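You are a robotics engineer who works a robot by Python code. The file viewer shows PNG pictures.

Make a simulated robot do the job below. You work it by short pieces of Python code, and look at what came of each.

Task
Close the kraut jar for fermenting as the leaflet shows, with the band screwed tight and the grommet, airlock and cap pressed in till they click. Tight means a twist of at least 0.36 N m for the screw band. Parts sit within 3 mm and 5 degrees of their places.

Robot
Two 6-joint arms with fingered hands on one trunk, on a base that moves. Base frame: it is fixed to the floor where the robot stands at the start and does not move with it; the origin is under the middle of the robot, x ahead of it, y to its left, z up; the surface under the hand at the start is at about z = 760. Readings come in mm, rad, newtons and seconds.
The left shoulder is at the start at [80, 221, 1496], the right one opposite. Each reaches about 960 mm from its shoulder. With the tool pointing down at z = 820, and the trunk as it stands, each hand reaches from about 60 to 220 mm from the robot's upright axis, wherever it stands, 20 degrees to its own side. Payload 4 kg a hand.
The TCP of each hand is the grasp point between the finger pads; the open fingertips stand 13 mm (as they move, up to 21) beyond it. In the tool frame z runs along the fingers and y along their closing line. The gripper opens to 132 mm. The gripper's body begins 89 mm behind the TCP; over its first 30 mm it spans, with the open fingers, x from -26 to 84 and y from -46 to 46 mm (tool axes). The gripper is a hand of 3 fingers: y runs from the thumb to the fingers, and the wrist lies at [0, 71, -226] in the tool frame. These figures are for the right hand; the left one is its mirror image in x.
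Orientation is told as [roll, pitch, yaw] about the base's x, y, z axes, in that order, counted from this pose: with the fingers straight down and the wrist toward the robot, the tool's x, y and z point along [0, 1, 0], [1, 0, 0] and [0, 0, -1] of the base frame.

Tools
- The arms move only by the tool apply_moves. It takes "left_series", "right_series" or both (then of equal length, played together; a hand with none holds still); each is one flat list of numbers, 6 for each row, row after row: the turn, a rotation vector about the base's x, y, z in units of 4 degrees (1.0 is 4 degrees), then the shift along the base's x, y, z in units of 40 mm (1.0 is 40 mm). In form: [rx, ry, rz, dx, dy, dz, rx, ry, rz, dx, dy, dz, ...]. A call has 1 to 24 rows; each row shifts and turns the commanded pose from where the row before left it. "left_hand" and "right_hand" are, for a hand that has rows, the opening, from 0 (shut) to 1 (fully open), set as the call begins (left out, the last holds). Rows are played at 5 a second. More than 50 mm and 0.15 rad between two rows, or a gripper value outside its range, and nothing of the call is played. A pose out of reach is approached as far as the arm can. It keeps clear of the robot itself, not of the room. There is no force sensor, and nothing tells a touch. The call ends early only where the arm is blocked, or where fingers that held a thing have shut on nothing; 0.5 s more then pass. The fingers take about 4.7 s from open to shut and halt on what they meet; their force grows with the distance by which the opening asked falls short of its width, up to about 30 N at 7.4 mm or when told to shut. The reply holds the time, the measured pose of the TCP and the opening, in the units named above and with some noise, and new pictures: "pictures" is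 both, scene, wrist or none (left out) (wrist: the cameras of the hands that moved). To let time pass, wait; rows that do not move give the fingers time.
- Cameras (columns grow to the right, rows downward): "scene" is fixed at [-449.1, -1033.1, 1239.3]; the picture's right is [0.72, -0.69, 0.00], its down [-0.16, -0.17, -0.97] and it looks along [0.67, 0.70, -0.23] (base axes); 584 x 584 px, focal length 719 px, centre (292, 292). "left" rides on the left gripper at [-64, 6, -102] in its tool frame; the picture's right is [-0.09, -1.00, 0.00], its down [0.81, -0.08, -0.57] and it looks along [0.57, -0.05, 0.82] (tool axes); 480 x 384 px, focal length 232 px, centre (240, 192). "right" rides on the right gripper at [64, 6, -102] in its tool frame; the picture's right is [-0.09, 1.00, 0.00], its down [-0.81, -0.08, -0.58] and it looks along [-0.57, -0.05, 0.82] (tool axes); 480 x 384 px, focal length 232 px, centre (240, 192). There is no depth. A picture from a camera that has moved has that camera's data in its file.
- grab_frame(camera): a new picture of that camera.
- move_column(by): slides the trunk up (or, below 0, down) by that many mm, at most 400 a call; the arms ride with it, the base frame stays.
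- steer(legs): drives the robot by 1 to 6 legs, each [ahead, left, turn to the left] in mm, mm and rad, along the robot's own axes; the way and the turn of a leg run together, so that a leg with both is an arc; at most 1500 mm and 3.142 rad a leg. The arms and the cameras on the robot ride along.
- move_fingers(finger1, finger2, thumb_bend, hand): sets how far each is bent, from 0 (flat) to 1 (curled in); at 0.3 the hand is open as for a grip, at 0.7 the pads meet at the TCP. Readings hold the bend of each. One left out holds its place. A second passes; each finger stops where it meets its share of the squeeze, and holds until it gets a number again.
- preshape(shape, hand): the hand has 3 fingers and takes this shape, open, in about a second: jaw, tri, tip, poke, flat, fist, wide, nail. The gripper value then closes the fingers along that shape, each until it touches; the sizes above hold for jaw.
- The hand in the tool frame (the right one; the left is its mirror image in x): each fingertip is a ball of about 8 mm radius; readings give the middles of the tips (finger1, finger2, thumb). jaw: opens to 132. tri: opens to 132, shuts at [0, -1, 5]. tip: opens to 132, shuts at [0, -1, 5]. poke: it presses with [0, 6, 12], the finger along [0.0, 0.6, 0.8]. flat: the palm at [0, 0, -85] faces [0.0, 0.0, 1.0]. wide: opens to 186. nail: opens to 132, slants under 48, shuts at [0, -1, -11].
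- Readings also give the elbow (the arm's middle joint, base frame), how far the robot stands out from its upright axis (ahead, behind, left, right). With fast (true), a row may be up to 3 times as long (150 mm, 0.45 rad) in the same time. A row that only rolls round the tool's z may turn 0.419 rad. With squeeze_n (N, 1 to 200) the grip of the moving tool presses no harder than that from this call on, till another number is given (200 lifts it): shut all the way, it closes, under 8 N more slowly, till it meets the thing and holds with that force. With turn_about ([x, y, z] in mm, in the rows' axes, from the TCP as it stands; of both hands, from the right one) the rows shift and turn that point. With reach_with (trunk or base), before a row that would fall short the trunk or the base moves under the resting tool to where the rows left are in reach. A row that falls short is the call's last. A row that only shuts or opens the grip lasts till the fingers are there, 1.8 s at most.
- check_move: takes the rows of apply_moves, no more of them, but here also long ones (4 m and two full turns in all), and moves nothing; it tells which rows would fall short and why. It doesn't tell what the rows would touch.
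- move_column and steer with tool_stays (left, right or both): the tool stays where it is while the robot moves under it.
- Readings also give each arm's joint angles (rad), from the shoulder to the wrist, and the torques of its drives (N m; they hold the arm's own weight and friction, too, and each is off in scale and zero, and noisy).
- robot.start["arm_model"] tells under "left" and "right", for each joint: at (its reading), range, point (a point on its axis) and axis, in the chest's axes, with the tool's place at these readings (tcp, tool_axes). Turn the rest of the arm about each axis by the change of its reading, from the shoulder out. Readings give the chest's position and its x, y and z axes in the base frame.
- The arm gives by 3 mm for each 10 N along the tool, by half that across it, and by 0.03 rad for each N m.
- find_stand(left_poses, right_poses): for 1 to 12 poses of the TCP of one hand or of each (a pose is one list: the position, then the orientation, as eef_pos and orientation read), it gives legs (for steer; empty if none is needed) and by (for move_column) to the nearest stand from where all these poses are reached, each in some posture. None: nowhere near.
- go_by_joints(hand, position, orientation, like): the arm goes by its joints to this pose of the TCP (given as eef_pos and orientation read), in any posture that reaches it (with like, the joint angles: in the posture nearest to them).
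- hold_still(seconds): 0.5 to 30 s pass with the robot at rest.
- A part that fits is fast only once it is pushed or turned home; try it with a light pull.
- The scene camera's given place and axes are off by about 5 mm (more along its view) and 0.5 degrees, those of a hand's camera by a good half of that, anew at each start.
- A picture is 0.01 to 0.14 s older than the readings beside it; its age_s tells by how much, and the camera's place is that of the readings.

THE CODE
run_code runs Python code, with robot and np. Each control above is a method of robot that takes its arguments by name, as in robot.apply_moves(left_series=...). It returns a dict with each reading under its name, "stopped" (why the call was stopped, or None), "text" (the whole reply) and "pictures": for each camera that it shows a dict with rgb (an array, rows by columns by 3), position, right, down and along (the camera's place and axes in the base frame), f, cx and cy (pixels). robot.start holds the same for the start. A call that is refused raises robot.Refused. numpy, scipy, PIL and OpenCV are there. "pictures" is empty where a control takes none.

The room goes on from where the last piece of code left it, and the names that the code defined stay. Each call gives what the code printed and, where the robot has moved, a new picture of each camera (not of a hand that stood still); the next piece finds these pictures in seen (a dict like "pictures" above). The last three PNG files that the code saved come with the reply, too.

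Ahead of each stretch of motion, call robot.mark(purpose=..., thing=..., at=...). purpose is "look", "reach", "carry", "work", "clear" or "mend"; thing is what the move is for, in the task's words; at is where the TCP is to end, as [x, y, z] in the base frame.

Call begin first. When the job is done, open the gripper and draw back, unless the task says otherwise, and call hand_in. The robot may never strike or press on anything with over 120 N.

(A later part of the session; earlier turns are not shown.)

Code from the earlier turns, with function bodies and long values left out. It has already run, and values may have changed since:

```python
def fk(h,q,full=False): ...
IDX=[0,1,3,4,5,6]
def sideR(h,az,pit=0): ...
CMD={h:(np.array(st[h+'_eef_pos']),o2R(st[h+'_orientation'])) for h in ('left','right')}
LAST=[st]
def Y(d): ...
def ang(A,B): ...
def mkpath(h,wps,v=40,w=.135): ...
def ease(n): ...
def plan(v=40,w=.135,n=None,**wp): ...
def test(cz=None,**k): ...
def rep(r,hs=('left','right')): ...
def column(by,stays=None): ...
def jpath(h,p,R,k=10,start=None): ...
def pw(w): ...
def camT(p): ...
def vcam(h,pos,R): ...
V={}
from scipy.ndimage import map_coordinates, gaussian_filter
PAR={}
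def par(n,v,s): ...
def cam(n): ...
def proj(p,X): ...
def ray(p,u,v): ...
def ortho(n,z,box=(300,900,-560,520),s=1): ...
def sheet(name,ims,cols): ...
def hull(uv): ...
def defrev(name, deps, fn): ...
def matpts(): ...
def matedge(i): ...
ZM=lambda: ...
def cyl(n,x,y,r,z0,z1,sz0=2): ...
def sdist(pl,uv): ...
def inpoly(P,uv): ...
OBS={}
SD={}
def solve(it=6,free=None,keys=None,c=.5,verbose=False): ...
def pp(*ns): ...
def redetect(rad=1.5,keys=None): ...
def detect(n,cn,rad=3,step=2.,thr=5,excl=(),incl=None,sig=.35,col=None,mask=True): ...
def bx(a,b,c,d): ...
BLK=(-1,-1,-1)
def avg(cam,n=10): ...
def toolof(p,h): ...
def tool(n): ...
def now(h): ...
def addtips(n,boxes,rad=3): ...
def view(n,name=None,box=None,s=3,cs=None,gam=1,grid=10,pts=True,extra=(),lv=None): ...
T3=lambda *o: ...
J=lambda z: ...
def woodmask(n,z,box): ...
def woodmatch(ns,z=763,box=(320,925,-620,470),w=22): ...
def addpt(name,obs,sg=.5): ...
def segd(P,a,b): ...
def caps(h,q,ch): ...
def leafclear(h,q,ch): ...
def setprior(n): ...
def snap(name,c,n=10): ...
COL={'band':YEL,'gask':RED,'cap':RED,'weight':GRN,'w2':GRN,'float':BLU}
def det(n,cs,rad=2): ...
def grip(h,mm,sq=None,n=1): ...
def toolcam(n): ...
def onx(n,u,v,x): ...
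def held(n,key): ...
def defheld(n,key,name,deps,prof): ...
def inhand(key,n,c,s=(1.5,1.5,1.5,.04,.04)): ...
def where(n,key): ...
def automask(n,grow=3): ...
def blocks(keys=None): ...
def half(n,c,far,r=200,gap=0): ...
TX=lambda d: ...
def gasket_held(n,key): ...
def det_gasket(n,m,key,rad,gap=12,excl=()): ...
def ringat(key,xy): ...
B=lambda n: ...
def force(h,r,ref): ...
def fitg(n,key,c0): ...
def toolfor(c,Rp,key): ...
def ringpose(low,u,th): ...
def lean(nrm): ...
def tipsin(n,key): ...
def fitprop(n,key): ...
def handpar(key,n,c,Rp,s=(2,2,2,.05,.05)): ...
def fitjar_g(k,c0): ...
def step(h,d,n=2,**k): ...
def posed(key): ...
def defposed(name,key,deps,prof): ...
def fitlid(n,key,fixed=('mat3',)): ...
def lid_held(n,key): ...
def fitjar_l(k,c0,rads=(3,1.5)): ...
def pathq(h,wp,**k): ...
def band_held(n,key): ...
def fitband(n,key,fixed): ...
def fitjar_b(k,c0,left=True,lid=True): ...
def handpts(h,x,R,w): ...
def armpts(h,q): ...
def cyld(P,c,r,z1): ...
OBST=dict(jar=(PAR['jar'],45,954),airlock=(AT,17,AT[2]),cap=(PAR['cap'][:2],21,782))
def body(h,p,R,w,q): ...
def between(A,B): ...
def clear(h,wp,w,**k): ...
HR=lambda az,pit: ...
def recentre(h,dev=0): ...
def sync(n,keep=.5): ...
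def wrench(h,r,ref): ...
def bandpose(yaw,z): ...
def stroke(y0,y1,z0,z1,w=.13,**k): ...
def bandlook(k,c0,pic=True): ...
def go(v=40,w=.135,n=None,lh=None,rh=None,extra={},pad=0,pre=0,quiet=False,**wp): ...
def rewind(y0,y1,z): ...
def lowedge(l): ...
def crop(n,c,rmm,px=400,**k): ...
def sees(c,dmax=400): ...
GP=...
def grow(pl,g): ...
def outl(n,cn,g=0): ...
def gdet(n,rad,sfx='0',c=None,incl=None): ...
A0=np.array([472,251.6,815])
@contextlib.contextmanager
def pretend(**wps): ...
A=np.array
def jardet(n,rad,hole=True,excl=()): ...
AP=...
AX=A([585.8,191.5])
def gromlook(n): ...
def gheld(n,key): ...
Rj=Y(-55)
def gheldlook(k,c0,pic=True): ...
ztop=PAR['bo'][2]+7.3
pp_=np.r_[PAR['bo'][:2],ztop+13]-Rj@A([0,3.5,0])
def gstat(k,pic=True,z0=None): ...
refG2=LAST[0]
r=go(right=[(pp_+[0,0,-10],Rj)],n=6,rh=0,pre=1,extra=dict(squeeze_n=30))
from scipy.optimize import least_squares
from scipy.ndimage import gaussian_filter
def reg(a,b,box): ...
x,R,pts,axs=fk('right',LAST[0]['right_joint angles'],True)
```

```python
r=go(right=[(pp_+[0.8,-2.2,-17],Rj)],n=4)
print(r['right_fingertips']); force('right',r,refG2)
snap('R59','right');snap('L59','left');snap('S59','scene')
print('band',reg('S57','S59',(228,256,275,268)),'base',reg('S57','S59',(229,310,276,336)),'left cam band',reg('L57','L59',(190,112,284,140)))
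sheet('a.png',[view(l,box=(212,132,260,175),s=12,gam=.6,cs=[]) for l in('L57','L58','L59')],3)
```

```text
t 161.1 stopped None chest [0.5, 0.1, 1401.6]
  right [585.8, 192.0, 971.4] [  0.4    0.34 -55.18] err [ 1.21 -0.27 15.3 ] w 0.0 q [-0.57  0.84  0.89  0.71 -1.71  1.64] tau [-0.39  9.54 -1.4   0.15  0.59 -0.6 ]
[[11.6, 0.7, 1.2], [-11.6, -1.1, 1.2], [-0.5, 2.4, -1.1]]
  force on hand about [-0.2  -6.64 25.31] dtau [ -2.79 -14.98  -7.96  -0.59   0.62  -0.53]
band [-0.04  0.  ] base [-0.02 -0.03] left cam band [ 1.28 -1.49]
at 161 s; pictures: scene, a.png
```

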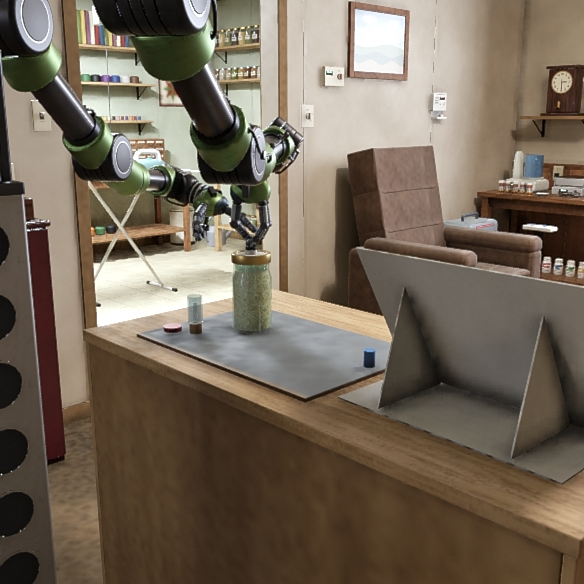

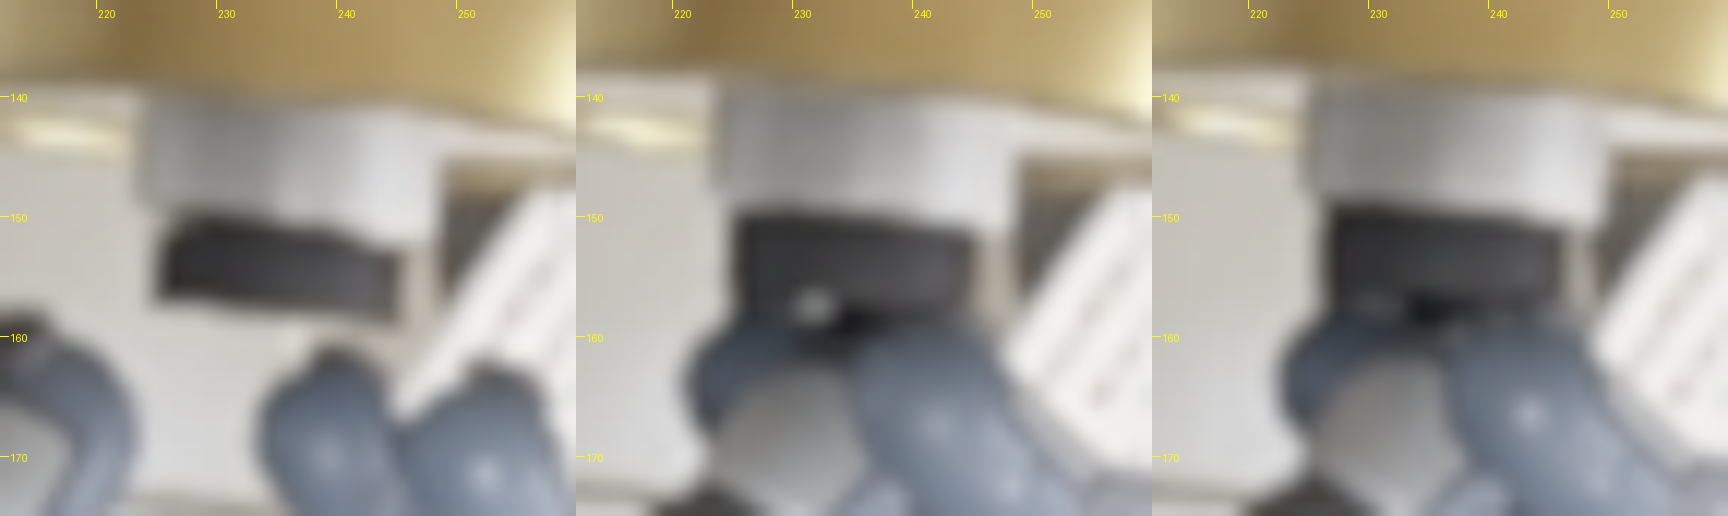

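```python
r=go(right=[(pp_+[0,0,1.5],Rj)],n=3)
r=go(right=[(pp_+[0,0,2.5]+Rj@A([0,1.3,0]),Rj)],n=4,rh=28)
gstat('60'); sync('R60')
sheet('b.png',[view(l,box=(212,132,260,175),s=12,gam=.6,cs=[]) for l in('L57','L60')],2)
print('band',reg('L57','L60',(190,112,284,140)),'grommet top',reg('L57','L60',(225,154,234,161)))
```

```text
t 162.3 stopped None chest [3.9, 1.0, 1401.7]
  right [582.8, 193.7, 975.8] [ -0.17   0.4  -55.18] err [-0.99 -0.77  1.2 ] w 0.0 q [-0.58  0.83  0.93  0.71 -1.73  1.67] tau [ 2.49 23.81  6.41  0.78  0.05 -0.09]
t 164.0 stopped None chest [4.2, 1.0, 1401.8]
  right [584.9, 193.1, 974.8] [ -0.17   0.4  -55.18] err [ 0.36 -0.3  -0.8 ] w 26.9 q [-0.58  0.84  0.92  0.71 -1.73  1.67] tau [ 2.28 24.1   6.38  0.73  0.06 -0.07]
grommet from hole [-0.37 -0.14 -6.85] [-0.09  0.91] [0.3  0.24 0.51 0.01 0.01]
  right true [584.79 192.92 974.88] [ -0.11   0.25 -55.07] minus cmd [ 0.25 -0.48 -0.72] dev [ 0.21 -0.55 -0.92] [ 0.14  0.23 -0.07]
band [-0.05 -0.13] grommet top [-0.16 -1.18]
at 164 s; pictures: scene, right, a.png, b.png
```

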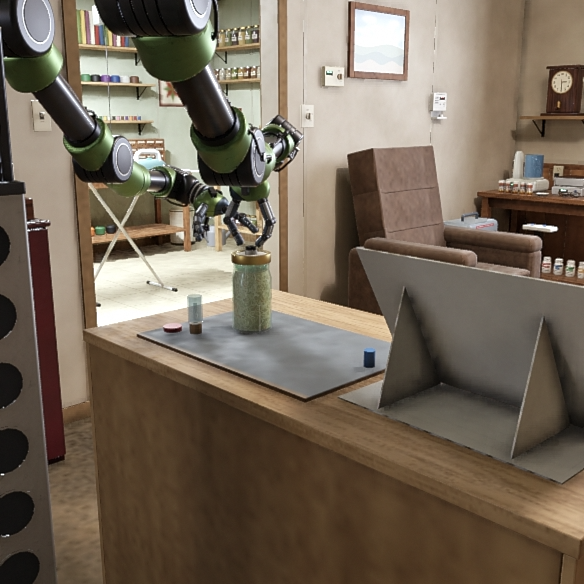

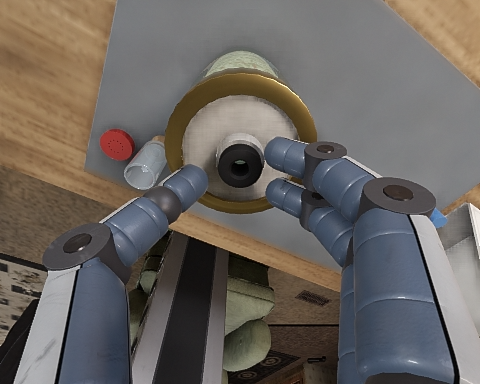

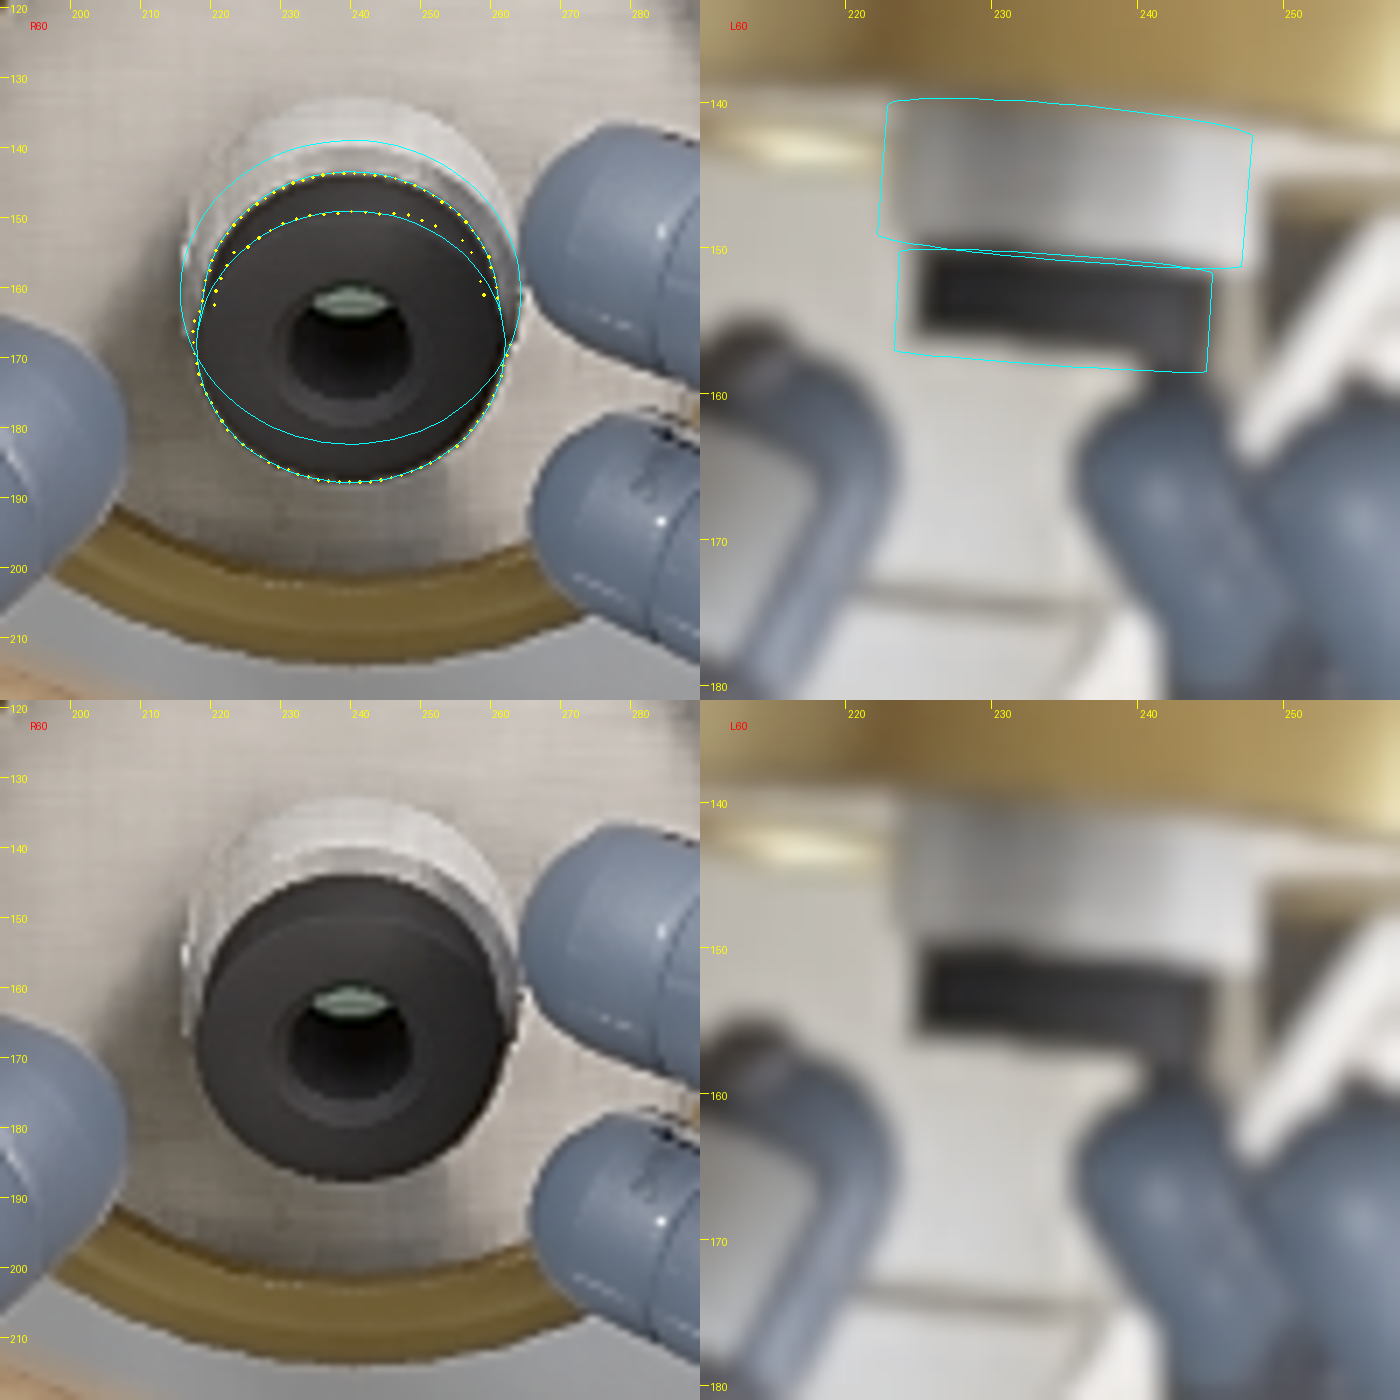

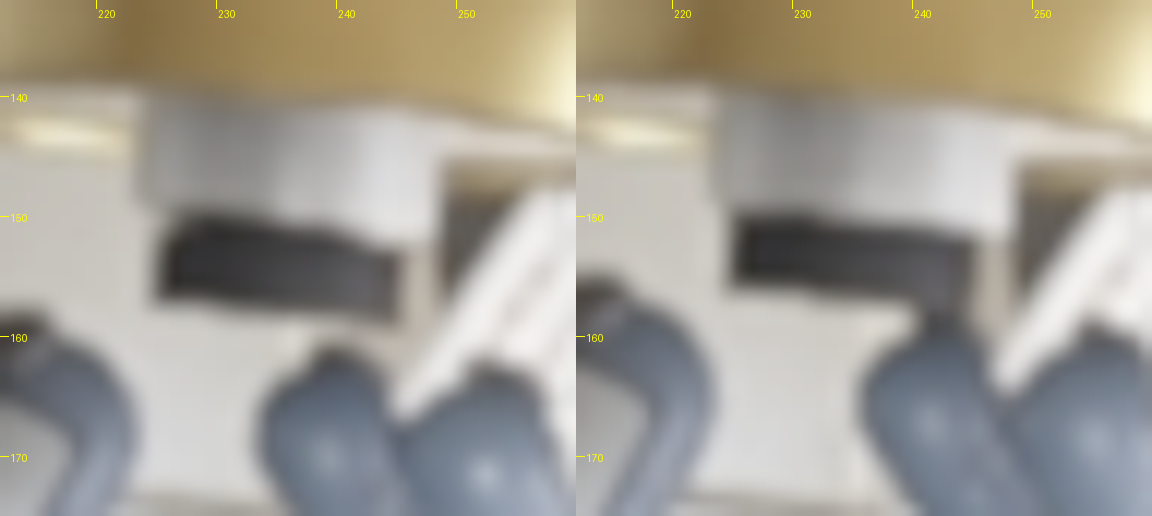

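```python
pq=np.r_[PAR['bo'][:2]+[-.2,-.1],963.2]-Rj@A([0,2.1,0])
robot.mark(purpose='work',thing='grommet',at=(pq+[0,0,3]).tolist())
r=go(right=[(pq,Rj)],n=3)
ra=grip('right',14,3); snap('L61a','left'); snap('R61a','right')
r=step('right',[0,0,3],n=2); force('right',r,ra); print(r['right_fingertips'])
gstat('61',pic=False)
print('band',reg('L60','L61',(190,112,284,140)),'right cam: grommet moved',reg('R61a','R61',(228,160,252,196)),'band moved',reg('R61a','R61',(200,70,280,110)))
sheet('b.png',[view(l,box=(212,132,260,175),s=12,gam=.6,cs=[]) for l in('L60','L61a','L61')]+[view(l,box=(192,125,288,211),s=6,gam=.6,cs=[]) for l in('R60','R61a','R61')],3)
```

```text
t 164.9 stopped None chest [4.1, 1.0, 1401.8]
  right [583.9, 193.6, 964.3] [ -0.29   0.4  -55.18] err [-0.5   0.38  1.1 ] w 26.7 q [-0.58  0.83  0.89  0.71 -1.71  1.65] tau [ 2.36 23.37  6.42  0.69  0.08 -0.15]
t 166.0 stopped None chest [4.2, 1.0, 1401.8]
  right [584.0, 193.6, 964.0] [ -0.17   0.4  -55.18] err [-0.4   0.38  0.8 ] w 16.9 q [-0.58  0.83  0.89  0.71 -1.7   1.65] tau [ 1.98 24.16  6.72  0.81  0.02 -0.1 ]
  tips [[11.9, 16.6, 5.5], [-12.3, 17.2, 4.0], [0.3, -17.2, 4.5]] [0.65, 0.64, 0.65]
t 166.8 stopped None chest [5.1, 2.4, 1401.5]
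  right [585.3, 193.7, 964.9] [ -0.29   0.4  -55.18] err [ 0.9   0.48 -1.3 ] w 16.3 q [-0.58  0.83  0.9   0.71 -1.71  1.65] tau [ 2.17 25.52  7.78  0.93 -0.03 -0.06]
  force on hand about [ 0.04  0.52 -2.99] dtau [ 0.19  1.36  1.06  0.12 -0.05  0.04]
[[12.0, 16.1, 4.9], [-12.3, 17.2, 4.0], [0.3, -17.2, 4.5]]
grommet from hole [-0.26 -0.16 -6.78] [-0.25  0.53] [0.37 0.21 0.52 0.01 0.01]
band [-0.22  0.28] right cam: grommet moved [-0.45 -1.32] band moved [-0.32 -0.41]
at 167 s; pictures: scene, right, b.png
```

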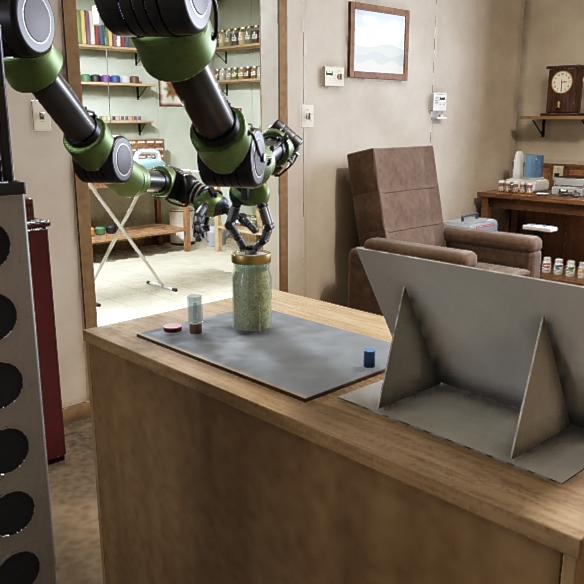

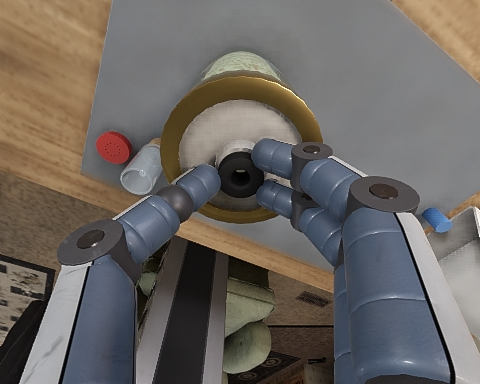

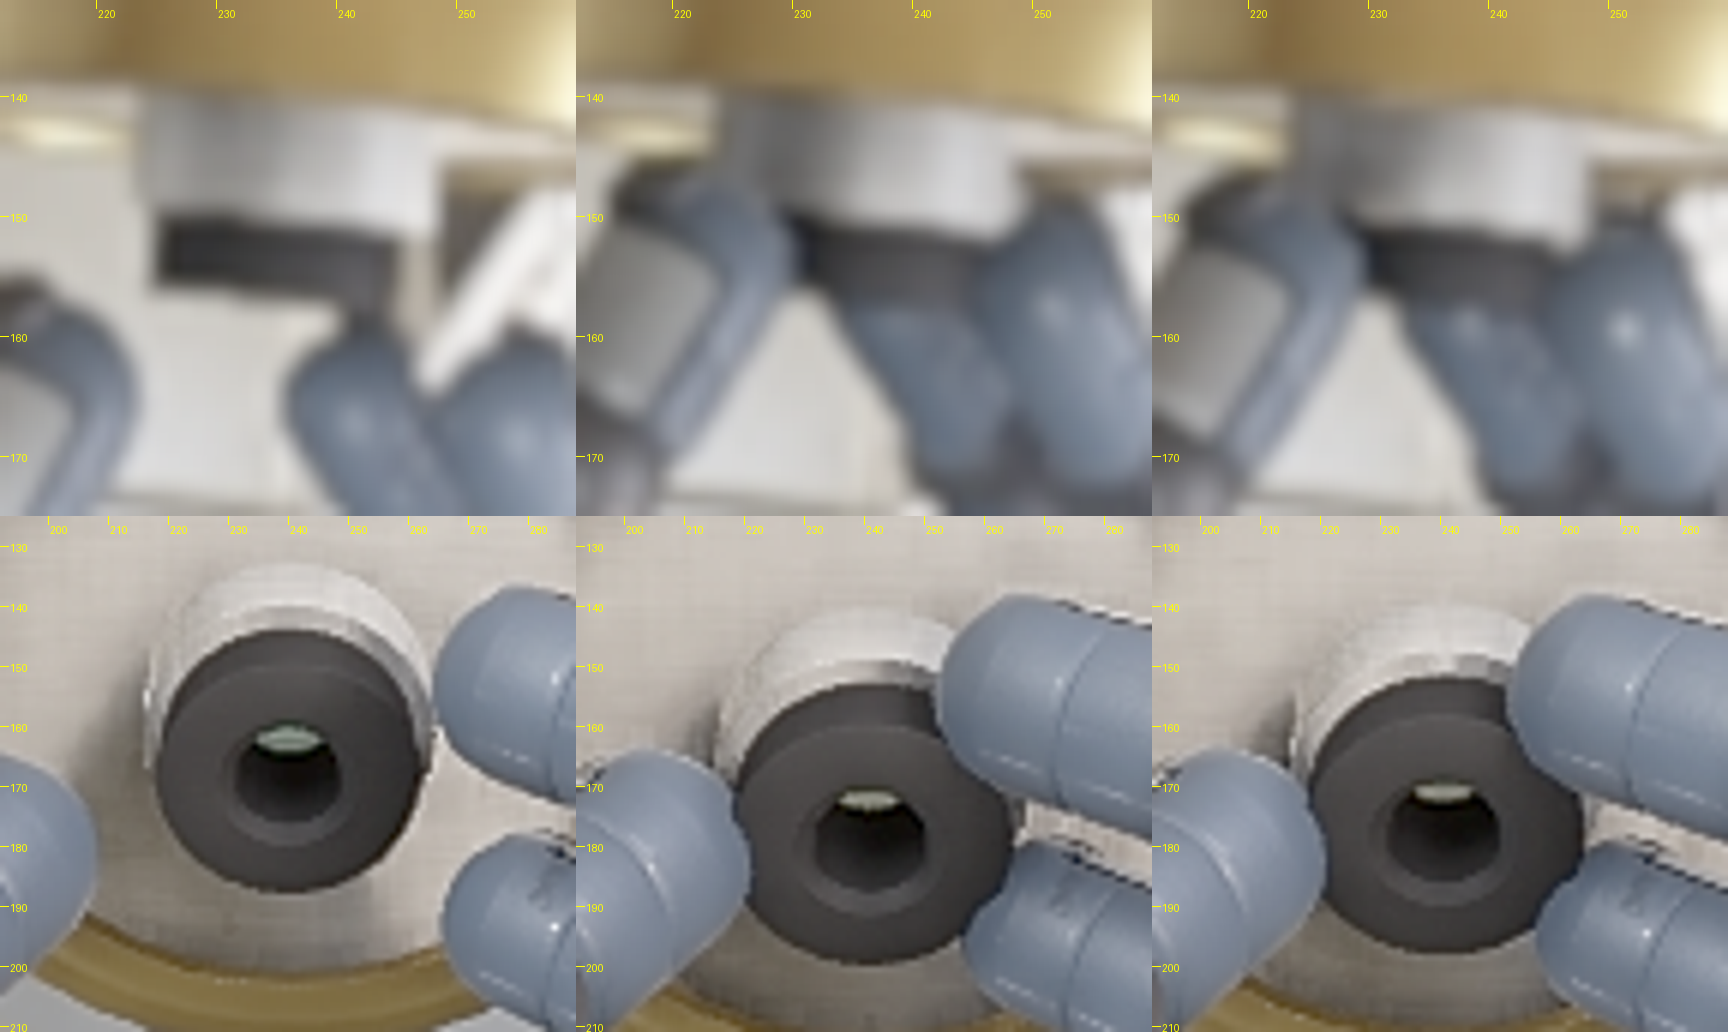

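```python
OBST['jar']=(AX,45,946); OBST['boss']=(AX,14,960)
ac=A([470.75,252.06,813.])
for yaw in(-55,-62,-70):
    Ra=Y(yaw); pa=ac-Ra@A([0,1.7,0]); p0=CMD['right'][0]
    wr=[(p0+[-3,1,16],Rj),(A([540,212,986.]),Y((-55*2+yaw)/3)),(A([484,243,962.]),Ra),(pa+[0,-1,90],Ra),(pa+[0,0,45],Ra),(pa,Ra)]
    print(yaw); test(right=wr,v=32); clear('right',wr,54,v=32)
```

```text
-55
right 10 rows; margins 0.27 0.24 0.24 0.27 0.31 0.38 0.46 0.54 0.62 0.66 end q [-0.77  0.68  0.73  0.71 -1.35  1.59] elbow [ 271.25  -34.72 1135.03]
every row is in reach
right fingertips at the last pose, as now bent (base frame): [[488.0, 247.0, 809.0], [469.0, 232.0, 809.0], [460.0, 267.0, 810.0]]
   jar [22, 26, 25, 20, 26, 24, 21, 21, 21, 21]
   airlock [136, 129, 118, 105, 87, 55, 24, 9, 9, 9]
   cap [221, 214, 200, 181, 160, 126, 91, 58, 31, 18]
   boss [16, 12, 15, 38, 48, 50, 52, 52, 44, 34]
   mat [198, 202, 201, 190, 171, 138, 103, 70, 43, 30]
   other [91, 86, 85, 74, 62, 45, 27, 27, 39, 45]
   leaf [166, 164, 166, 173, 178, 180, 180, 181, 183, 185]
-62
right 10 rows; margins 0.27 0.25 0.26 0.31 0.37 0.45 0.52 0.60 0.67 0.71 end q [-0.77  0.64  0.8   0.7  -1.3   1.71] elbow [ 262.87  -41.74 1124.57]
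every row is in reach
right fingertips at the last pose, as now bent (base frame): [[488.0, 245.0, 809.0], [467.0, 232.0, 809.0], [462.0, 268.0, 810.0]]
   jar [22, 26, 25, 20, 28, 27, 24, 24, 24, 24]
   airlock [136, 130, 118, 105, 87, 55, 24, 9, 9, 9]
   cap [221, 214, 200, 181, 160, 126, 91, 58, 31, 18]
   boss [16, 12, 16, 40, 51, 54, 55, 55, 48, 38]
   mat [198, 202, 201, 190, 171, 138, 103, 70, 43, 30]
   other [91, 86, 83, 75, 62, 49, 31, 31, 44, 50]
   leaf [166, 163, 165, 171, 176, 179, 179, 180, 181, 182]
-70
right 10 rows; margins 0.27 0.27 0.29 0.37 0.44 0.51 0.59 0.67 0.74 0.78 end q [-0.78  0.6   0.87  0.67 -1.23  1.84] elbow [ 253.84  -48.61 1114.59]
every row is in reach
right fingertips at the last pose, as now bent (base frame): [[487.0, 242.0, 809.0], [464.0, 233.0, 809.0], [464.0, 269.0, 810.0]]
   jar [22, 26, 25, 22, 31, 32, 29, 27, 24, 24]
   airlock [136, 130, 119, 105, 87, 55, 24, 9, 9, 9]
   cap [221, 214, 200, 181, 160, 126, 91, 58, 31, 18]
   boss [16, 12, 17, 42, 55, 59, 60, 55, 54, 45]
   mat [198, 202, 201, 190, 171, 138, 103, 70, 43, 30]
   other [91, 85, 80, 75, 62, 55, 39, 39, 51, 57]
   leaf [166, 162, 163, 170, 176, 179, 179, 180, 180, 181]
at 167 s; pictures: scene
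```

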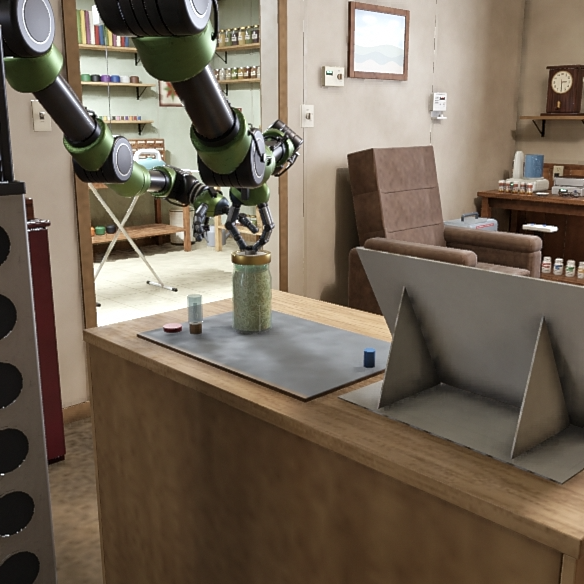

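```python
Ra=Y(-68); pa=ac-Ra@A([0,1.7,0]); p0=CMD['right'][0]
wr=[(p0+[-2,1,20],Rj),(A([540,212,992.]),Y(-60)),(A([486,242,965.]),Ra),(pa+[0,-1,100],Ra),(pa+[0,0,62],Ra)]
clear('right',wr,54,v=32)
robot.mark(purpose='reach',thing='airlock',at=pa.tolist())
r=go(right=wr,v=32,rh=54,pre=1,extra=dict(squeeze_n=20))
ALC=(0,1,1.3)
def airlook(n,free=['ap']):
    snap(n,'right'); automask(n,2)
    for rad in(4,2,1.5):
        det(n,['mat1','mat2'],rad); detect(n,'cap',rad,col=COL['cap'],excl=[outl(n,'ab0',3)]); detect(n,'ab0',rad,col=ALC,thr=3); detect(n,'ai0',rad,col=BLK,thr=2,incl=[half(n,PAR['ap'][:3]+[0,0,61],0,gap=3)])
        solve(3,free=['v_'+n]+free)
    pp('ap','al','v_'+n); x,R=tool(n); print('airlock in tool',R.T@(PAR['ap'][:3]-x))
    sheet('a.png',[view(n,s=2),crop(n,A0+[0,0,15],35,768,cs=['ab0','at0','ai0','hold'])],2)
airlook('R62',['ap','al']); sync('R62')
```

```text
jar [23, 31, 31, 23, 30, 31, 28, 28]
   airlock [138, 136, 125, 108, 86, 52, 26, 15]
   cap [223, 221, 206, 184, 159, 122, 94, 80]
   boss [18, 17, 21, 42, 55, 59, 59, 59]
   mat [199, 207, 207, 193, 170, 134, 106, 92]
   other [91, 86, 82, 74, 62, 50, 37, 34]
   leaf [166, 163, 164, 171, 176, 179, 179, 179]
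t 170.2 stopped None chest [3.7, 2.8, 1401.3]
  right [469.2, 254.1, 875.6] [  0.17   0.06 -67.61] err [-0.91  0.46  0.6 ] w 52.0 q [-0.78  0.57  1.1   0.65 -1.4   1.93] tau [ 2.41 20.35  6.91  0.76  0.19 -0.17]
ap [470.66 252.03 793.4   -0.     0.  ] +- [0.08 0.1  0.12 0.   0.  ]
al [16.92 61.2  14.19  5.   18.  ] +- [0.04 0.21 0.11 1.   6.  ]
v_R62 [-0.37 -1.41  0.5   0.06  1.77  1.2 ] +- [0.22 0.19 0.24 0.96 1.   1.  ]
airlock in tool [ 0.42  2.9  81.39]
  right true [468.95 254.37 874.79] [  0.19   0.06 -67.6 ] minus cmd [-1.16  0.73 -0.21] dev [-1.    0.43 -0.63] [ 0.12 -0.15  0.4 ]
at 170 s; pictures: scene, right, a.png
```

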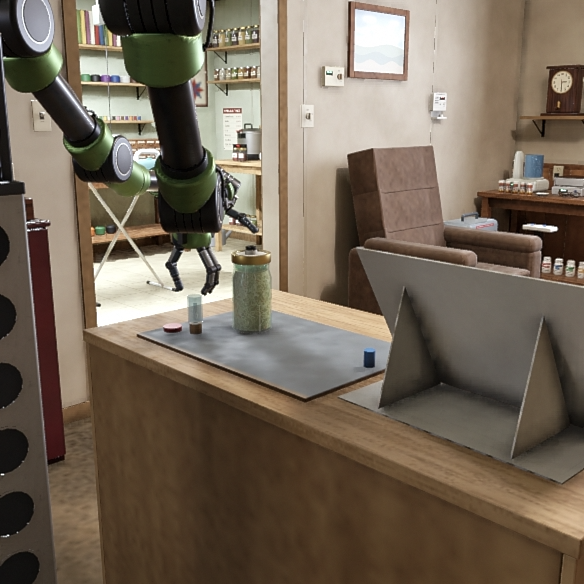

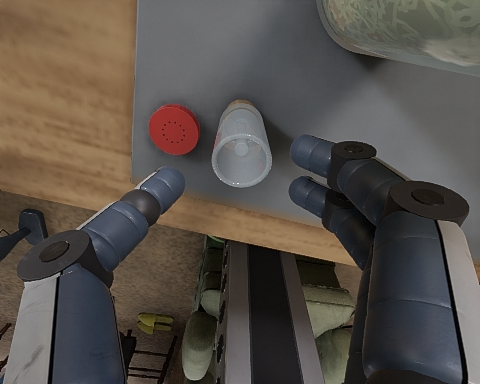

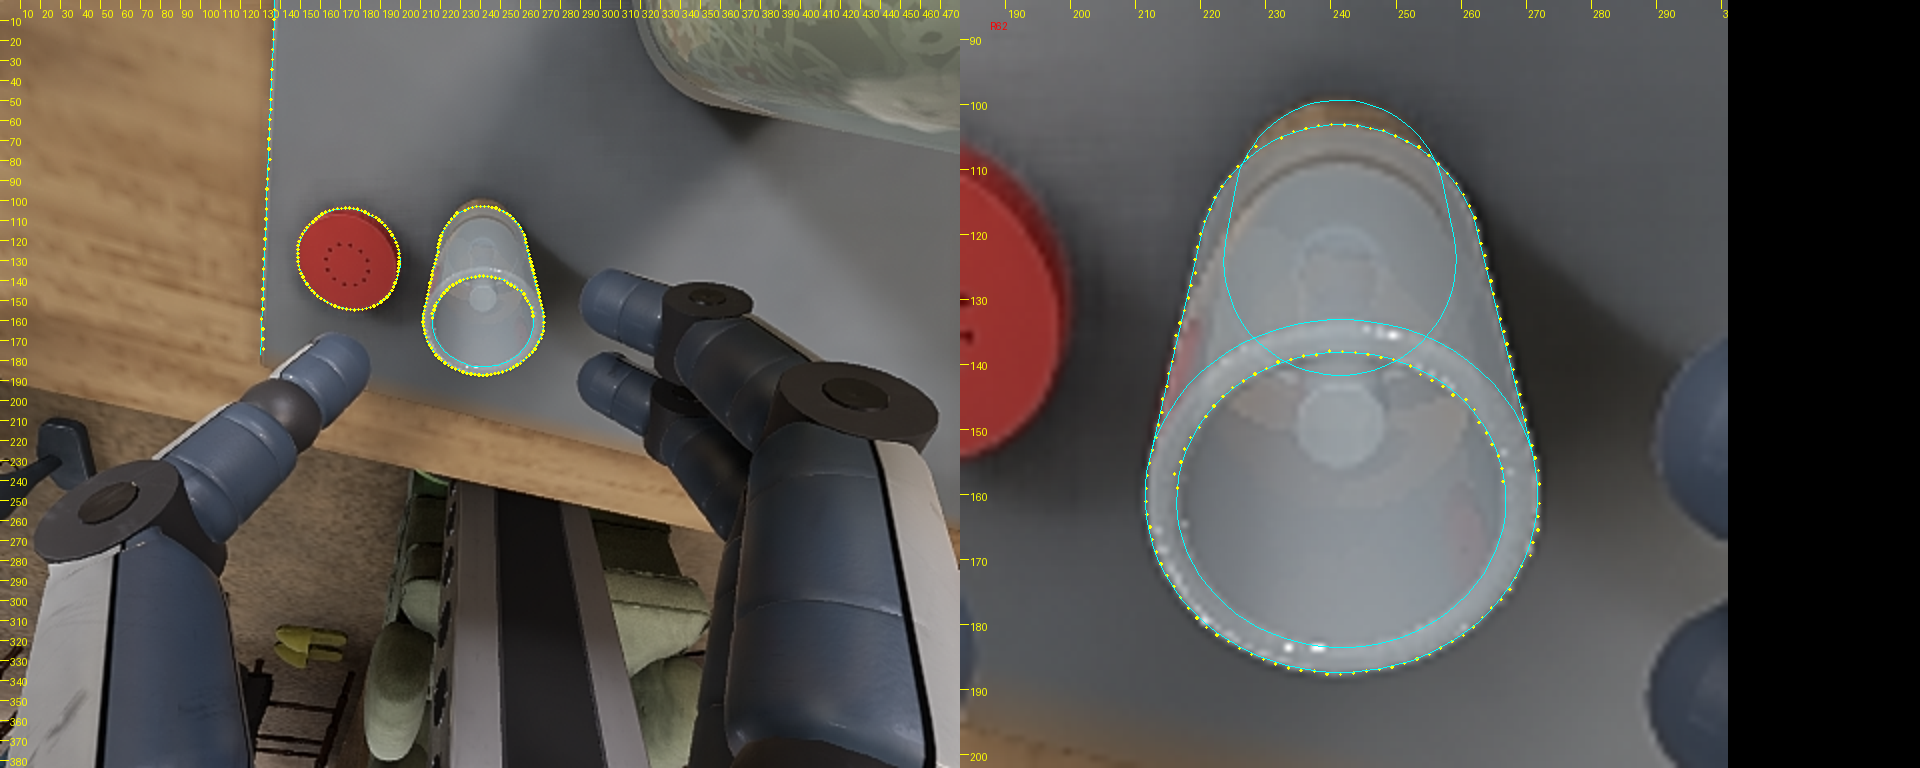

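```python
ac[:2]=PAR['ap'][:2]; pa=ac-Ra@A([0,1.7,0])
r=go(right=[(pa,Ra)],n=5,rh=44)
airlook('R63',['ap','al']); sync('R63'); print(r['right_fingertips'])
```

```text
t 171.8 stopped None chest [3.7, 2.9, 1401.3]
  right [471.9, 253.3, 813.3] [  0.17   0.   -68.18] err [ 1.88 -0.3   0.3 ] w 43.4 q [-0.78  0.6   0.87  0.68 -1.24  1.81] tau [ 1.93 20.98  6.04  0.71  0.14 -0.12]
ap [470.63 252.1  793.36  -0.     0.  ] +- [0.07 0.08 0.1  0.   0.  ]
al [16.92 61.4  14.21  5.   18.  ] +- [0.03 0.18 0.07 1.   6.  ]
v_R63 [-0.48 -0.8   0.62  1.82  0.28  1.88] +- [0.15 0.13 0.14 0.85 0.94 0.95]
airlock in tool [-0.56  0.99 19.78]
  right true [470.76 253.19 813.15] [  0.07   0.09 -68.1 ] minus cmd [ 0.74 -0.42  0.15] dev [ 0.23 -0.19 -0.16] [ 0.11 -0.04 -0.1 ]
[[12.3, 28.8, 5.0], [-12.3, 30.4, 4.7], [-0.6, -31.0, 3.5]]
at 172 s; pictures: scene, right, a.png
```

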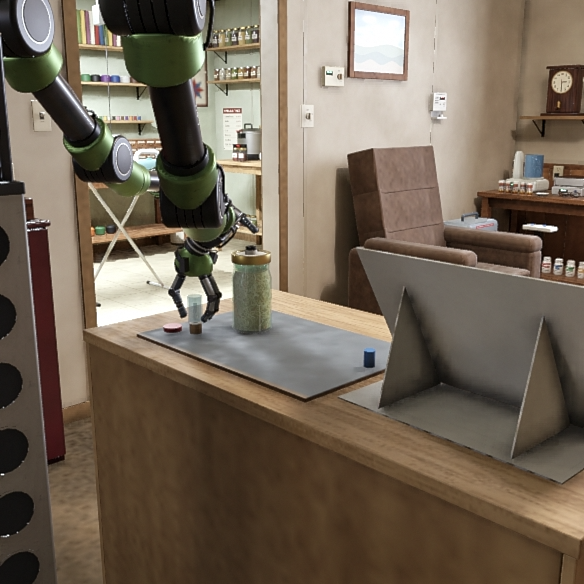

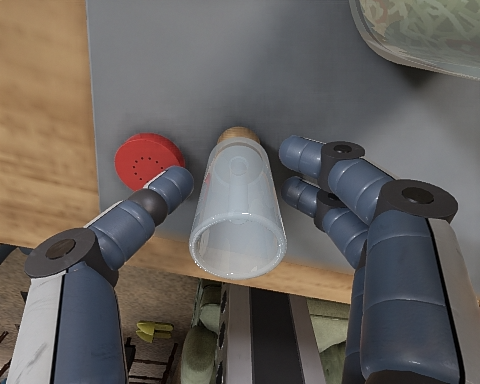

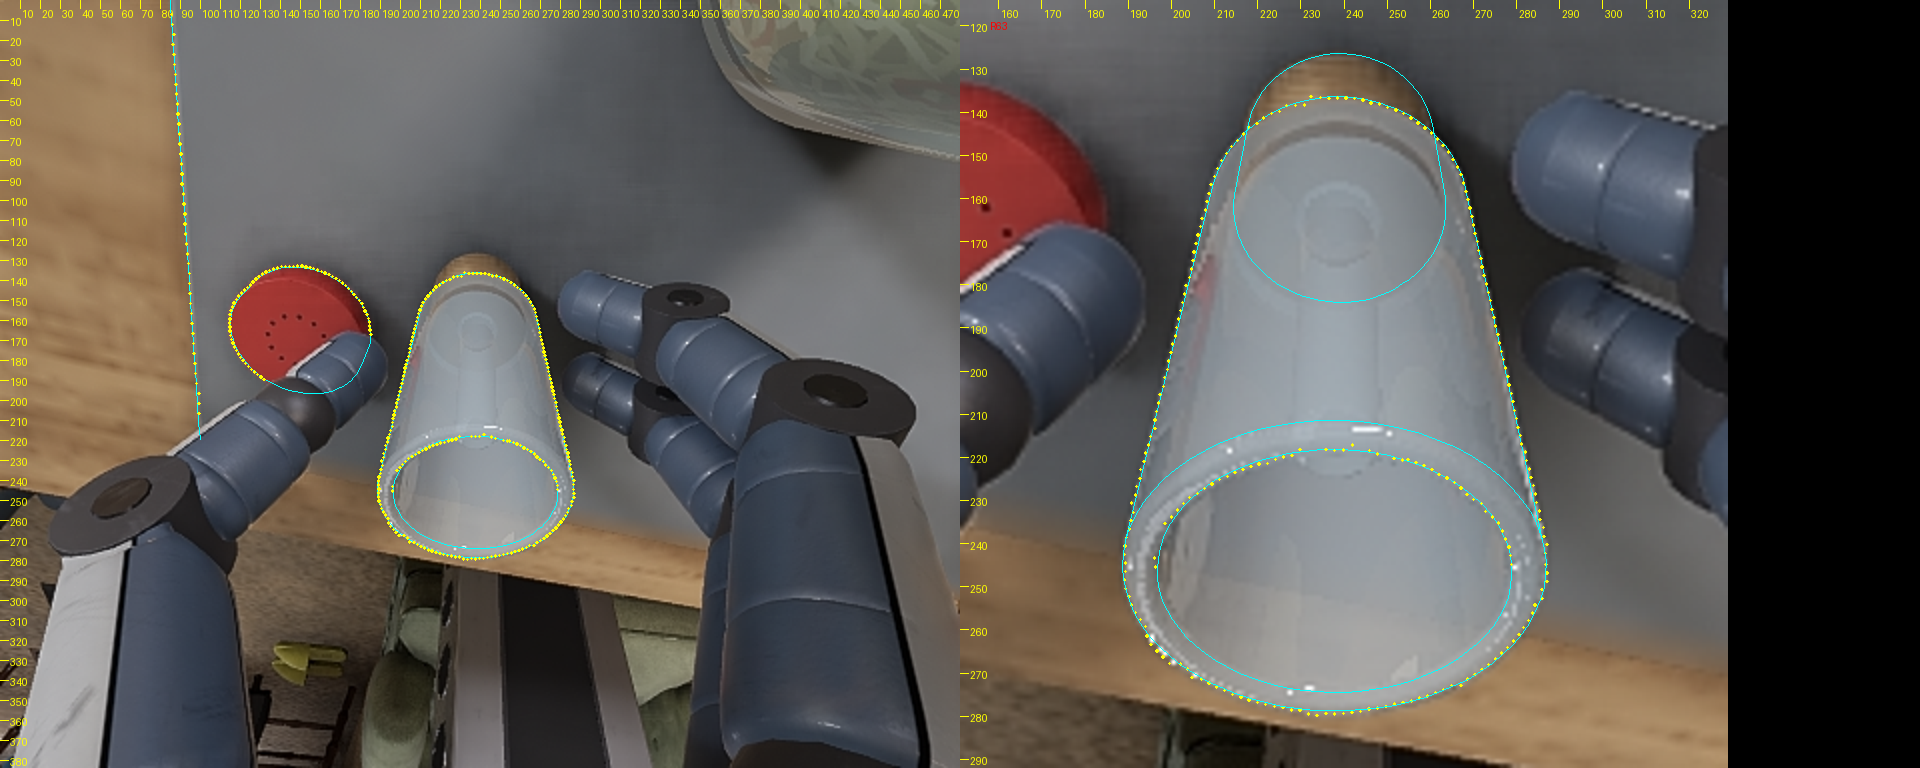

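```python
r=grip('right',0,6)
def aheld(n,key):
    for k,f in AP.items(): defheld(n,key,k,['al'],f)
def adet(n,key,rad):
    c,Rp=held(n,key); detect(n,'ab'+n,rad,col=ALC,thr=3); detect(n,'ai'+n,rad,col=BLK,thr=2,incl=[half(n,c+61*Rp[:,2],0,gap=3)])
def airheld0(k,c0=None):
    n='R'+k; key='ha'+k; snap(n,'right'); automask(n,2); snap('S'+k,'scene')
    if c0 is None: inhand(key,n,PAR['ap'][:3])
    else: par(key,c0,[1,1,1,.03,.03])
    aheld(n,key)
    for rad in(4,2,1.5):
        det(n,['mat1','mat2'],rad); detect(n,'cap',rad,col=COL['cap'],excl=[outl(n,'ab'+n,3)]); adet(n,key,rad); solve(3,free=['v_'+n,key])
    where(n,key); tipsin(n,key)
    sheet('a.png',[view(n,box=(140,100,340,300),s=4,cs=['ab'+n,'ai'+n,'hold']),crop('S'+k,A0+[0,0,15],70,800,cs=[])],2)
airheld0('64')
```

```text
t 173.3 stopped None chest [3.7, 2.9, 1401.3]
  right [470.3, 253.3, 812.4] [  0.17   0.   -68.18] err [-0.35  0.02 -0.83] w 27.1 q [-0.78  0.6   0.87  0.68 -1.24  1.81] tau [ 1.97 20.51  6.51  0.71  0.11 -0.11]
  tips [[11.2, 21.2, 5.1], [-11.7, 21.7, 5.5], [-0.5, -22.5, 3.4]] [0.62, 0.62, 0.62]
ha64 [-1.4   0.98 19.3   0.   -0.  ]
  part [470.41 251.41 794.05] tilt [ 0.55 -0.57] in hand [-0.84  1.29 19.13] [ 0.73 -0.4 ] sd [0.17 0.17 0.15 0.   0.  ]
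  tips (r,z) on part [23.06 14.56 23.01 14.46 23.98 14.87]
at 173 s; pictures: scene, right, a.png
```

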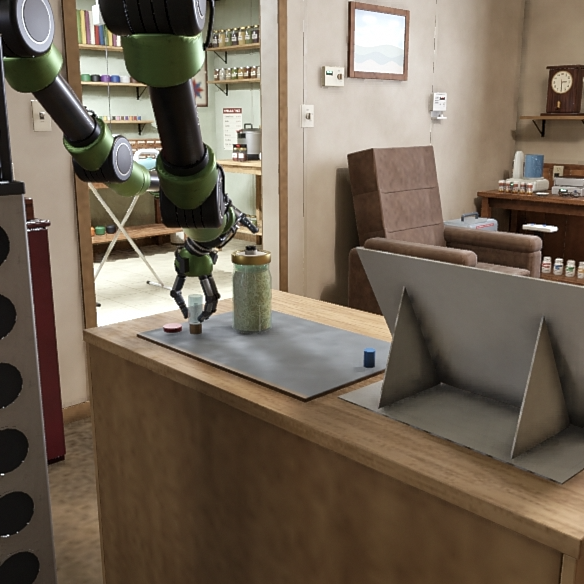

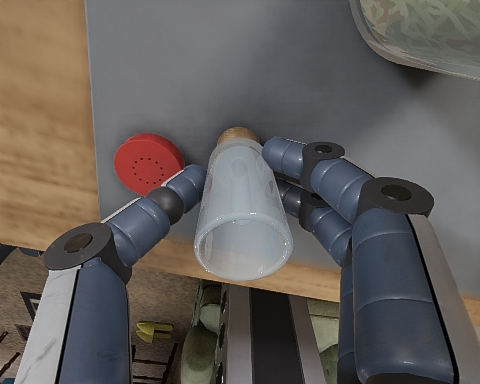

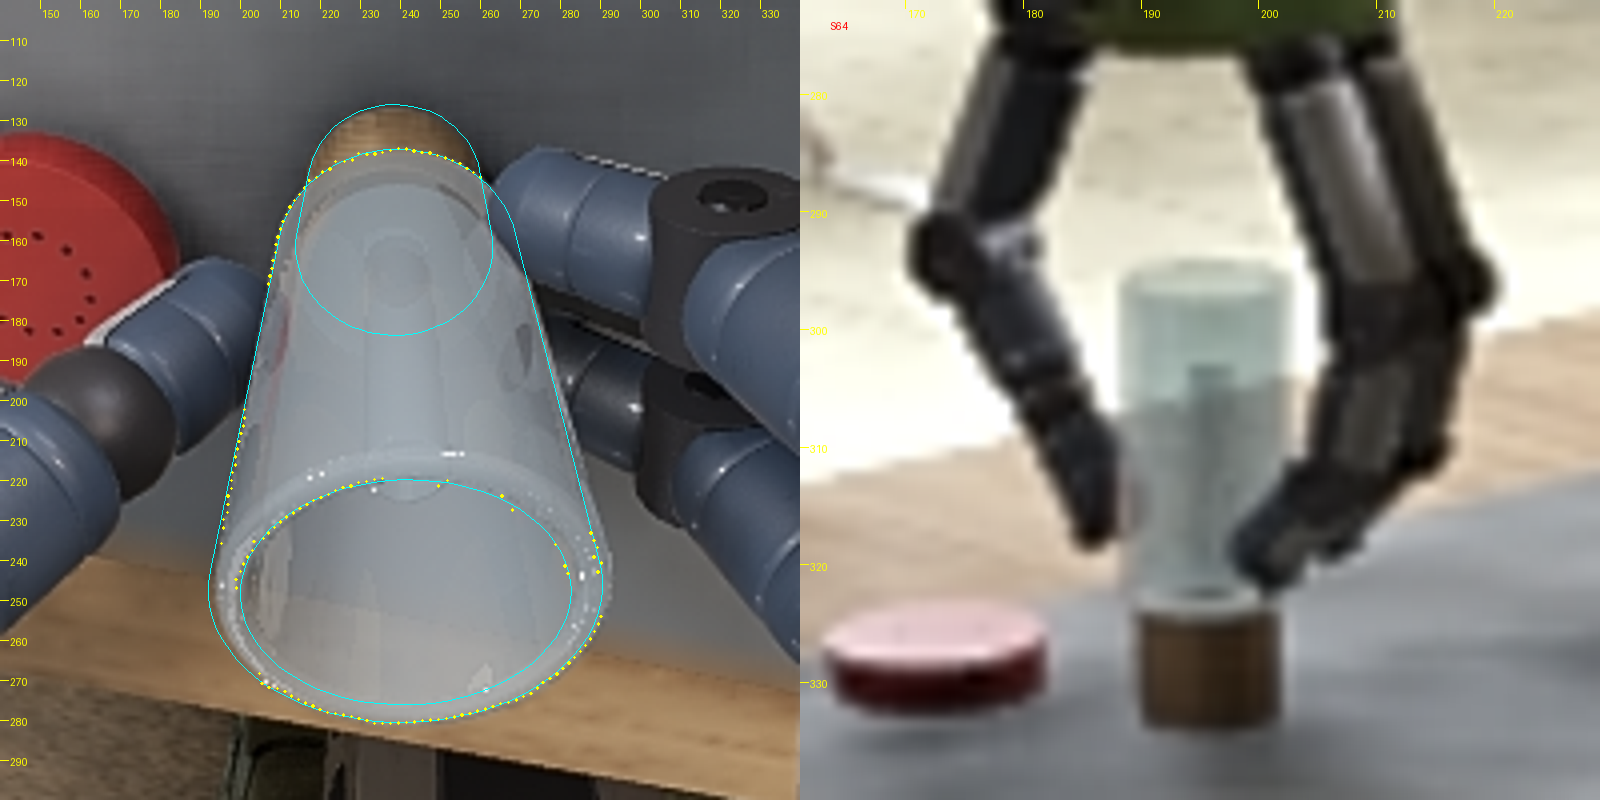

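```python
robot.mark(purpose='carry',thing='airlock',at=[585.0,193.0,980.0])
r=step('right',[0,0,36],n=5)
def airheld0(k,c0=None,again=False):
    n='R'+k; key='ha'+k
    if not again: snap(n,'right'); automask(n,2); snap('S'+k,'scene')
    par(key,c0,[1,1,1,.03,.03]); aheld(n,key)
    for rad in(4,3,2,1.5):
        det(n,['mat1','mat2'],rad); detect(n,'cap',rad,col=COL['cap'],excl=[outl(n,'ab'+n,3)]); adet(n,key,rad); solve(3,free=['v_'+n,key])
    where(n,key); tipsin(n,key)
    sheet('a.png',[view(n,box=(140,100,340,300),s=4,cs=['ab'+n,'ai'+n,'hold']),crop('S'+k,A0+[0,0,15],70,800,cs=['as'+n,'hold'])],2)
c0=PAR['ha64'].copy(); c0[3]=np.radians(1.5)
airheld0('65',c0)
```

```text
t 174.8 stopped None chest [3.7, 2.9, 1401.3]
  right [470.0, 253.1, 848.5] [  0.17   0.   -68.18] err [-0.65 -0.18 -0.73] w 27.0 q [-0.78  0.58  1.01  0.66 -1.33  1.89] tau [ 1.77 20.3   6.91  0.68  0.05 -0.03]
  part [469.8  251.66 830.25] tilt [ 1.66 -1.1 ] in hand [-0.63  1.16 18.33] [ 1.57 -1.32] sd [0.16 0.16 0.13 0.   0.  ]
  tips (r,z) on part [22.78 14.24 23.16 13.78 24.05 13.72]
at 175 s; pictures: scene, right, a.png
```

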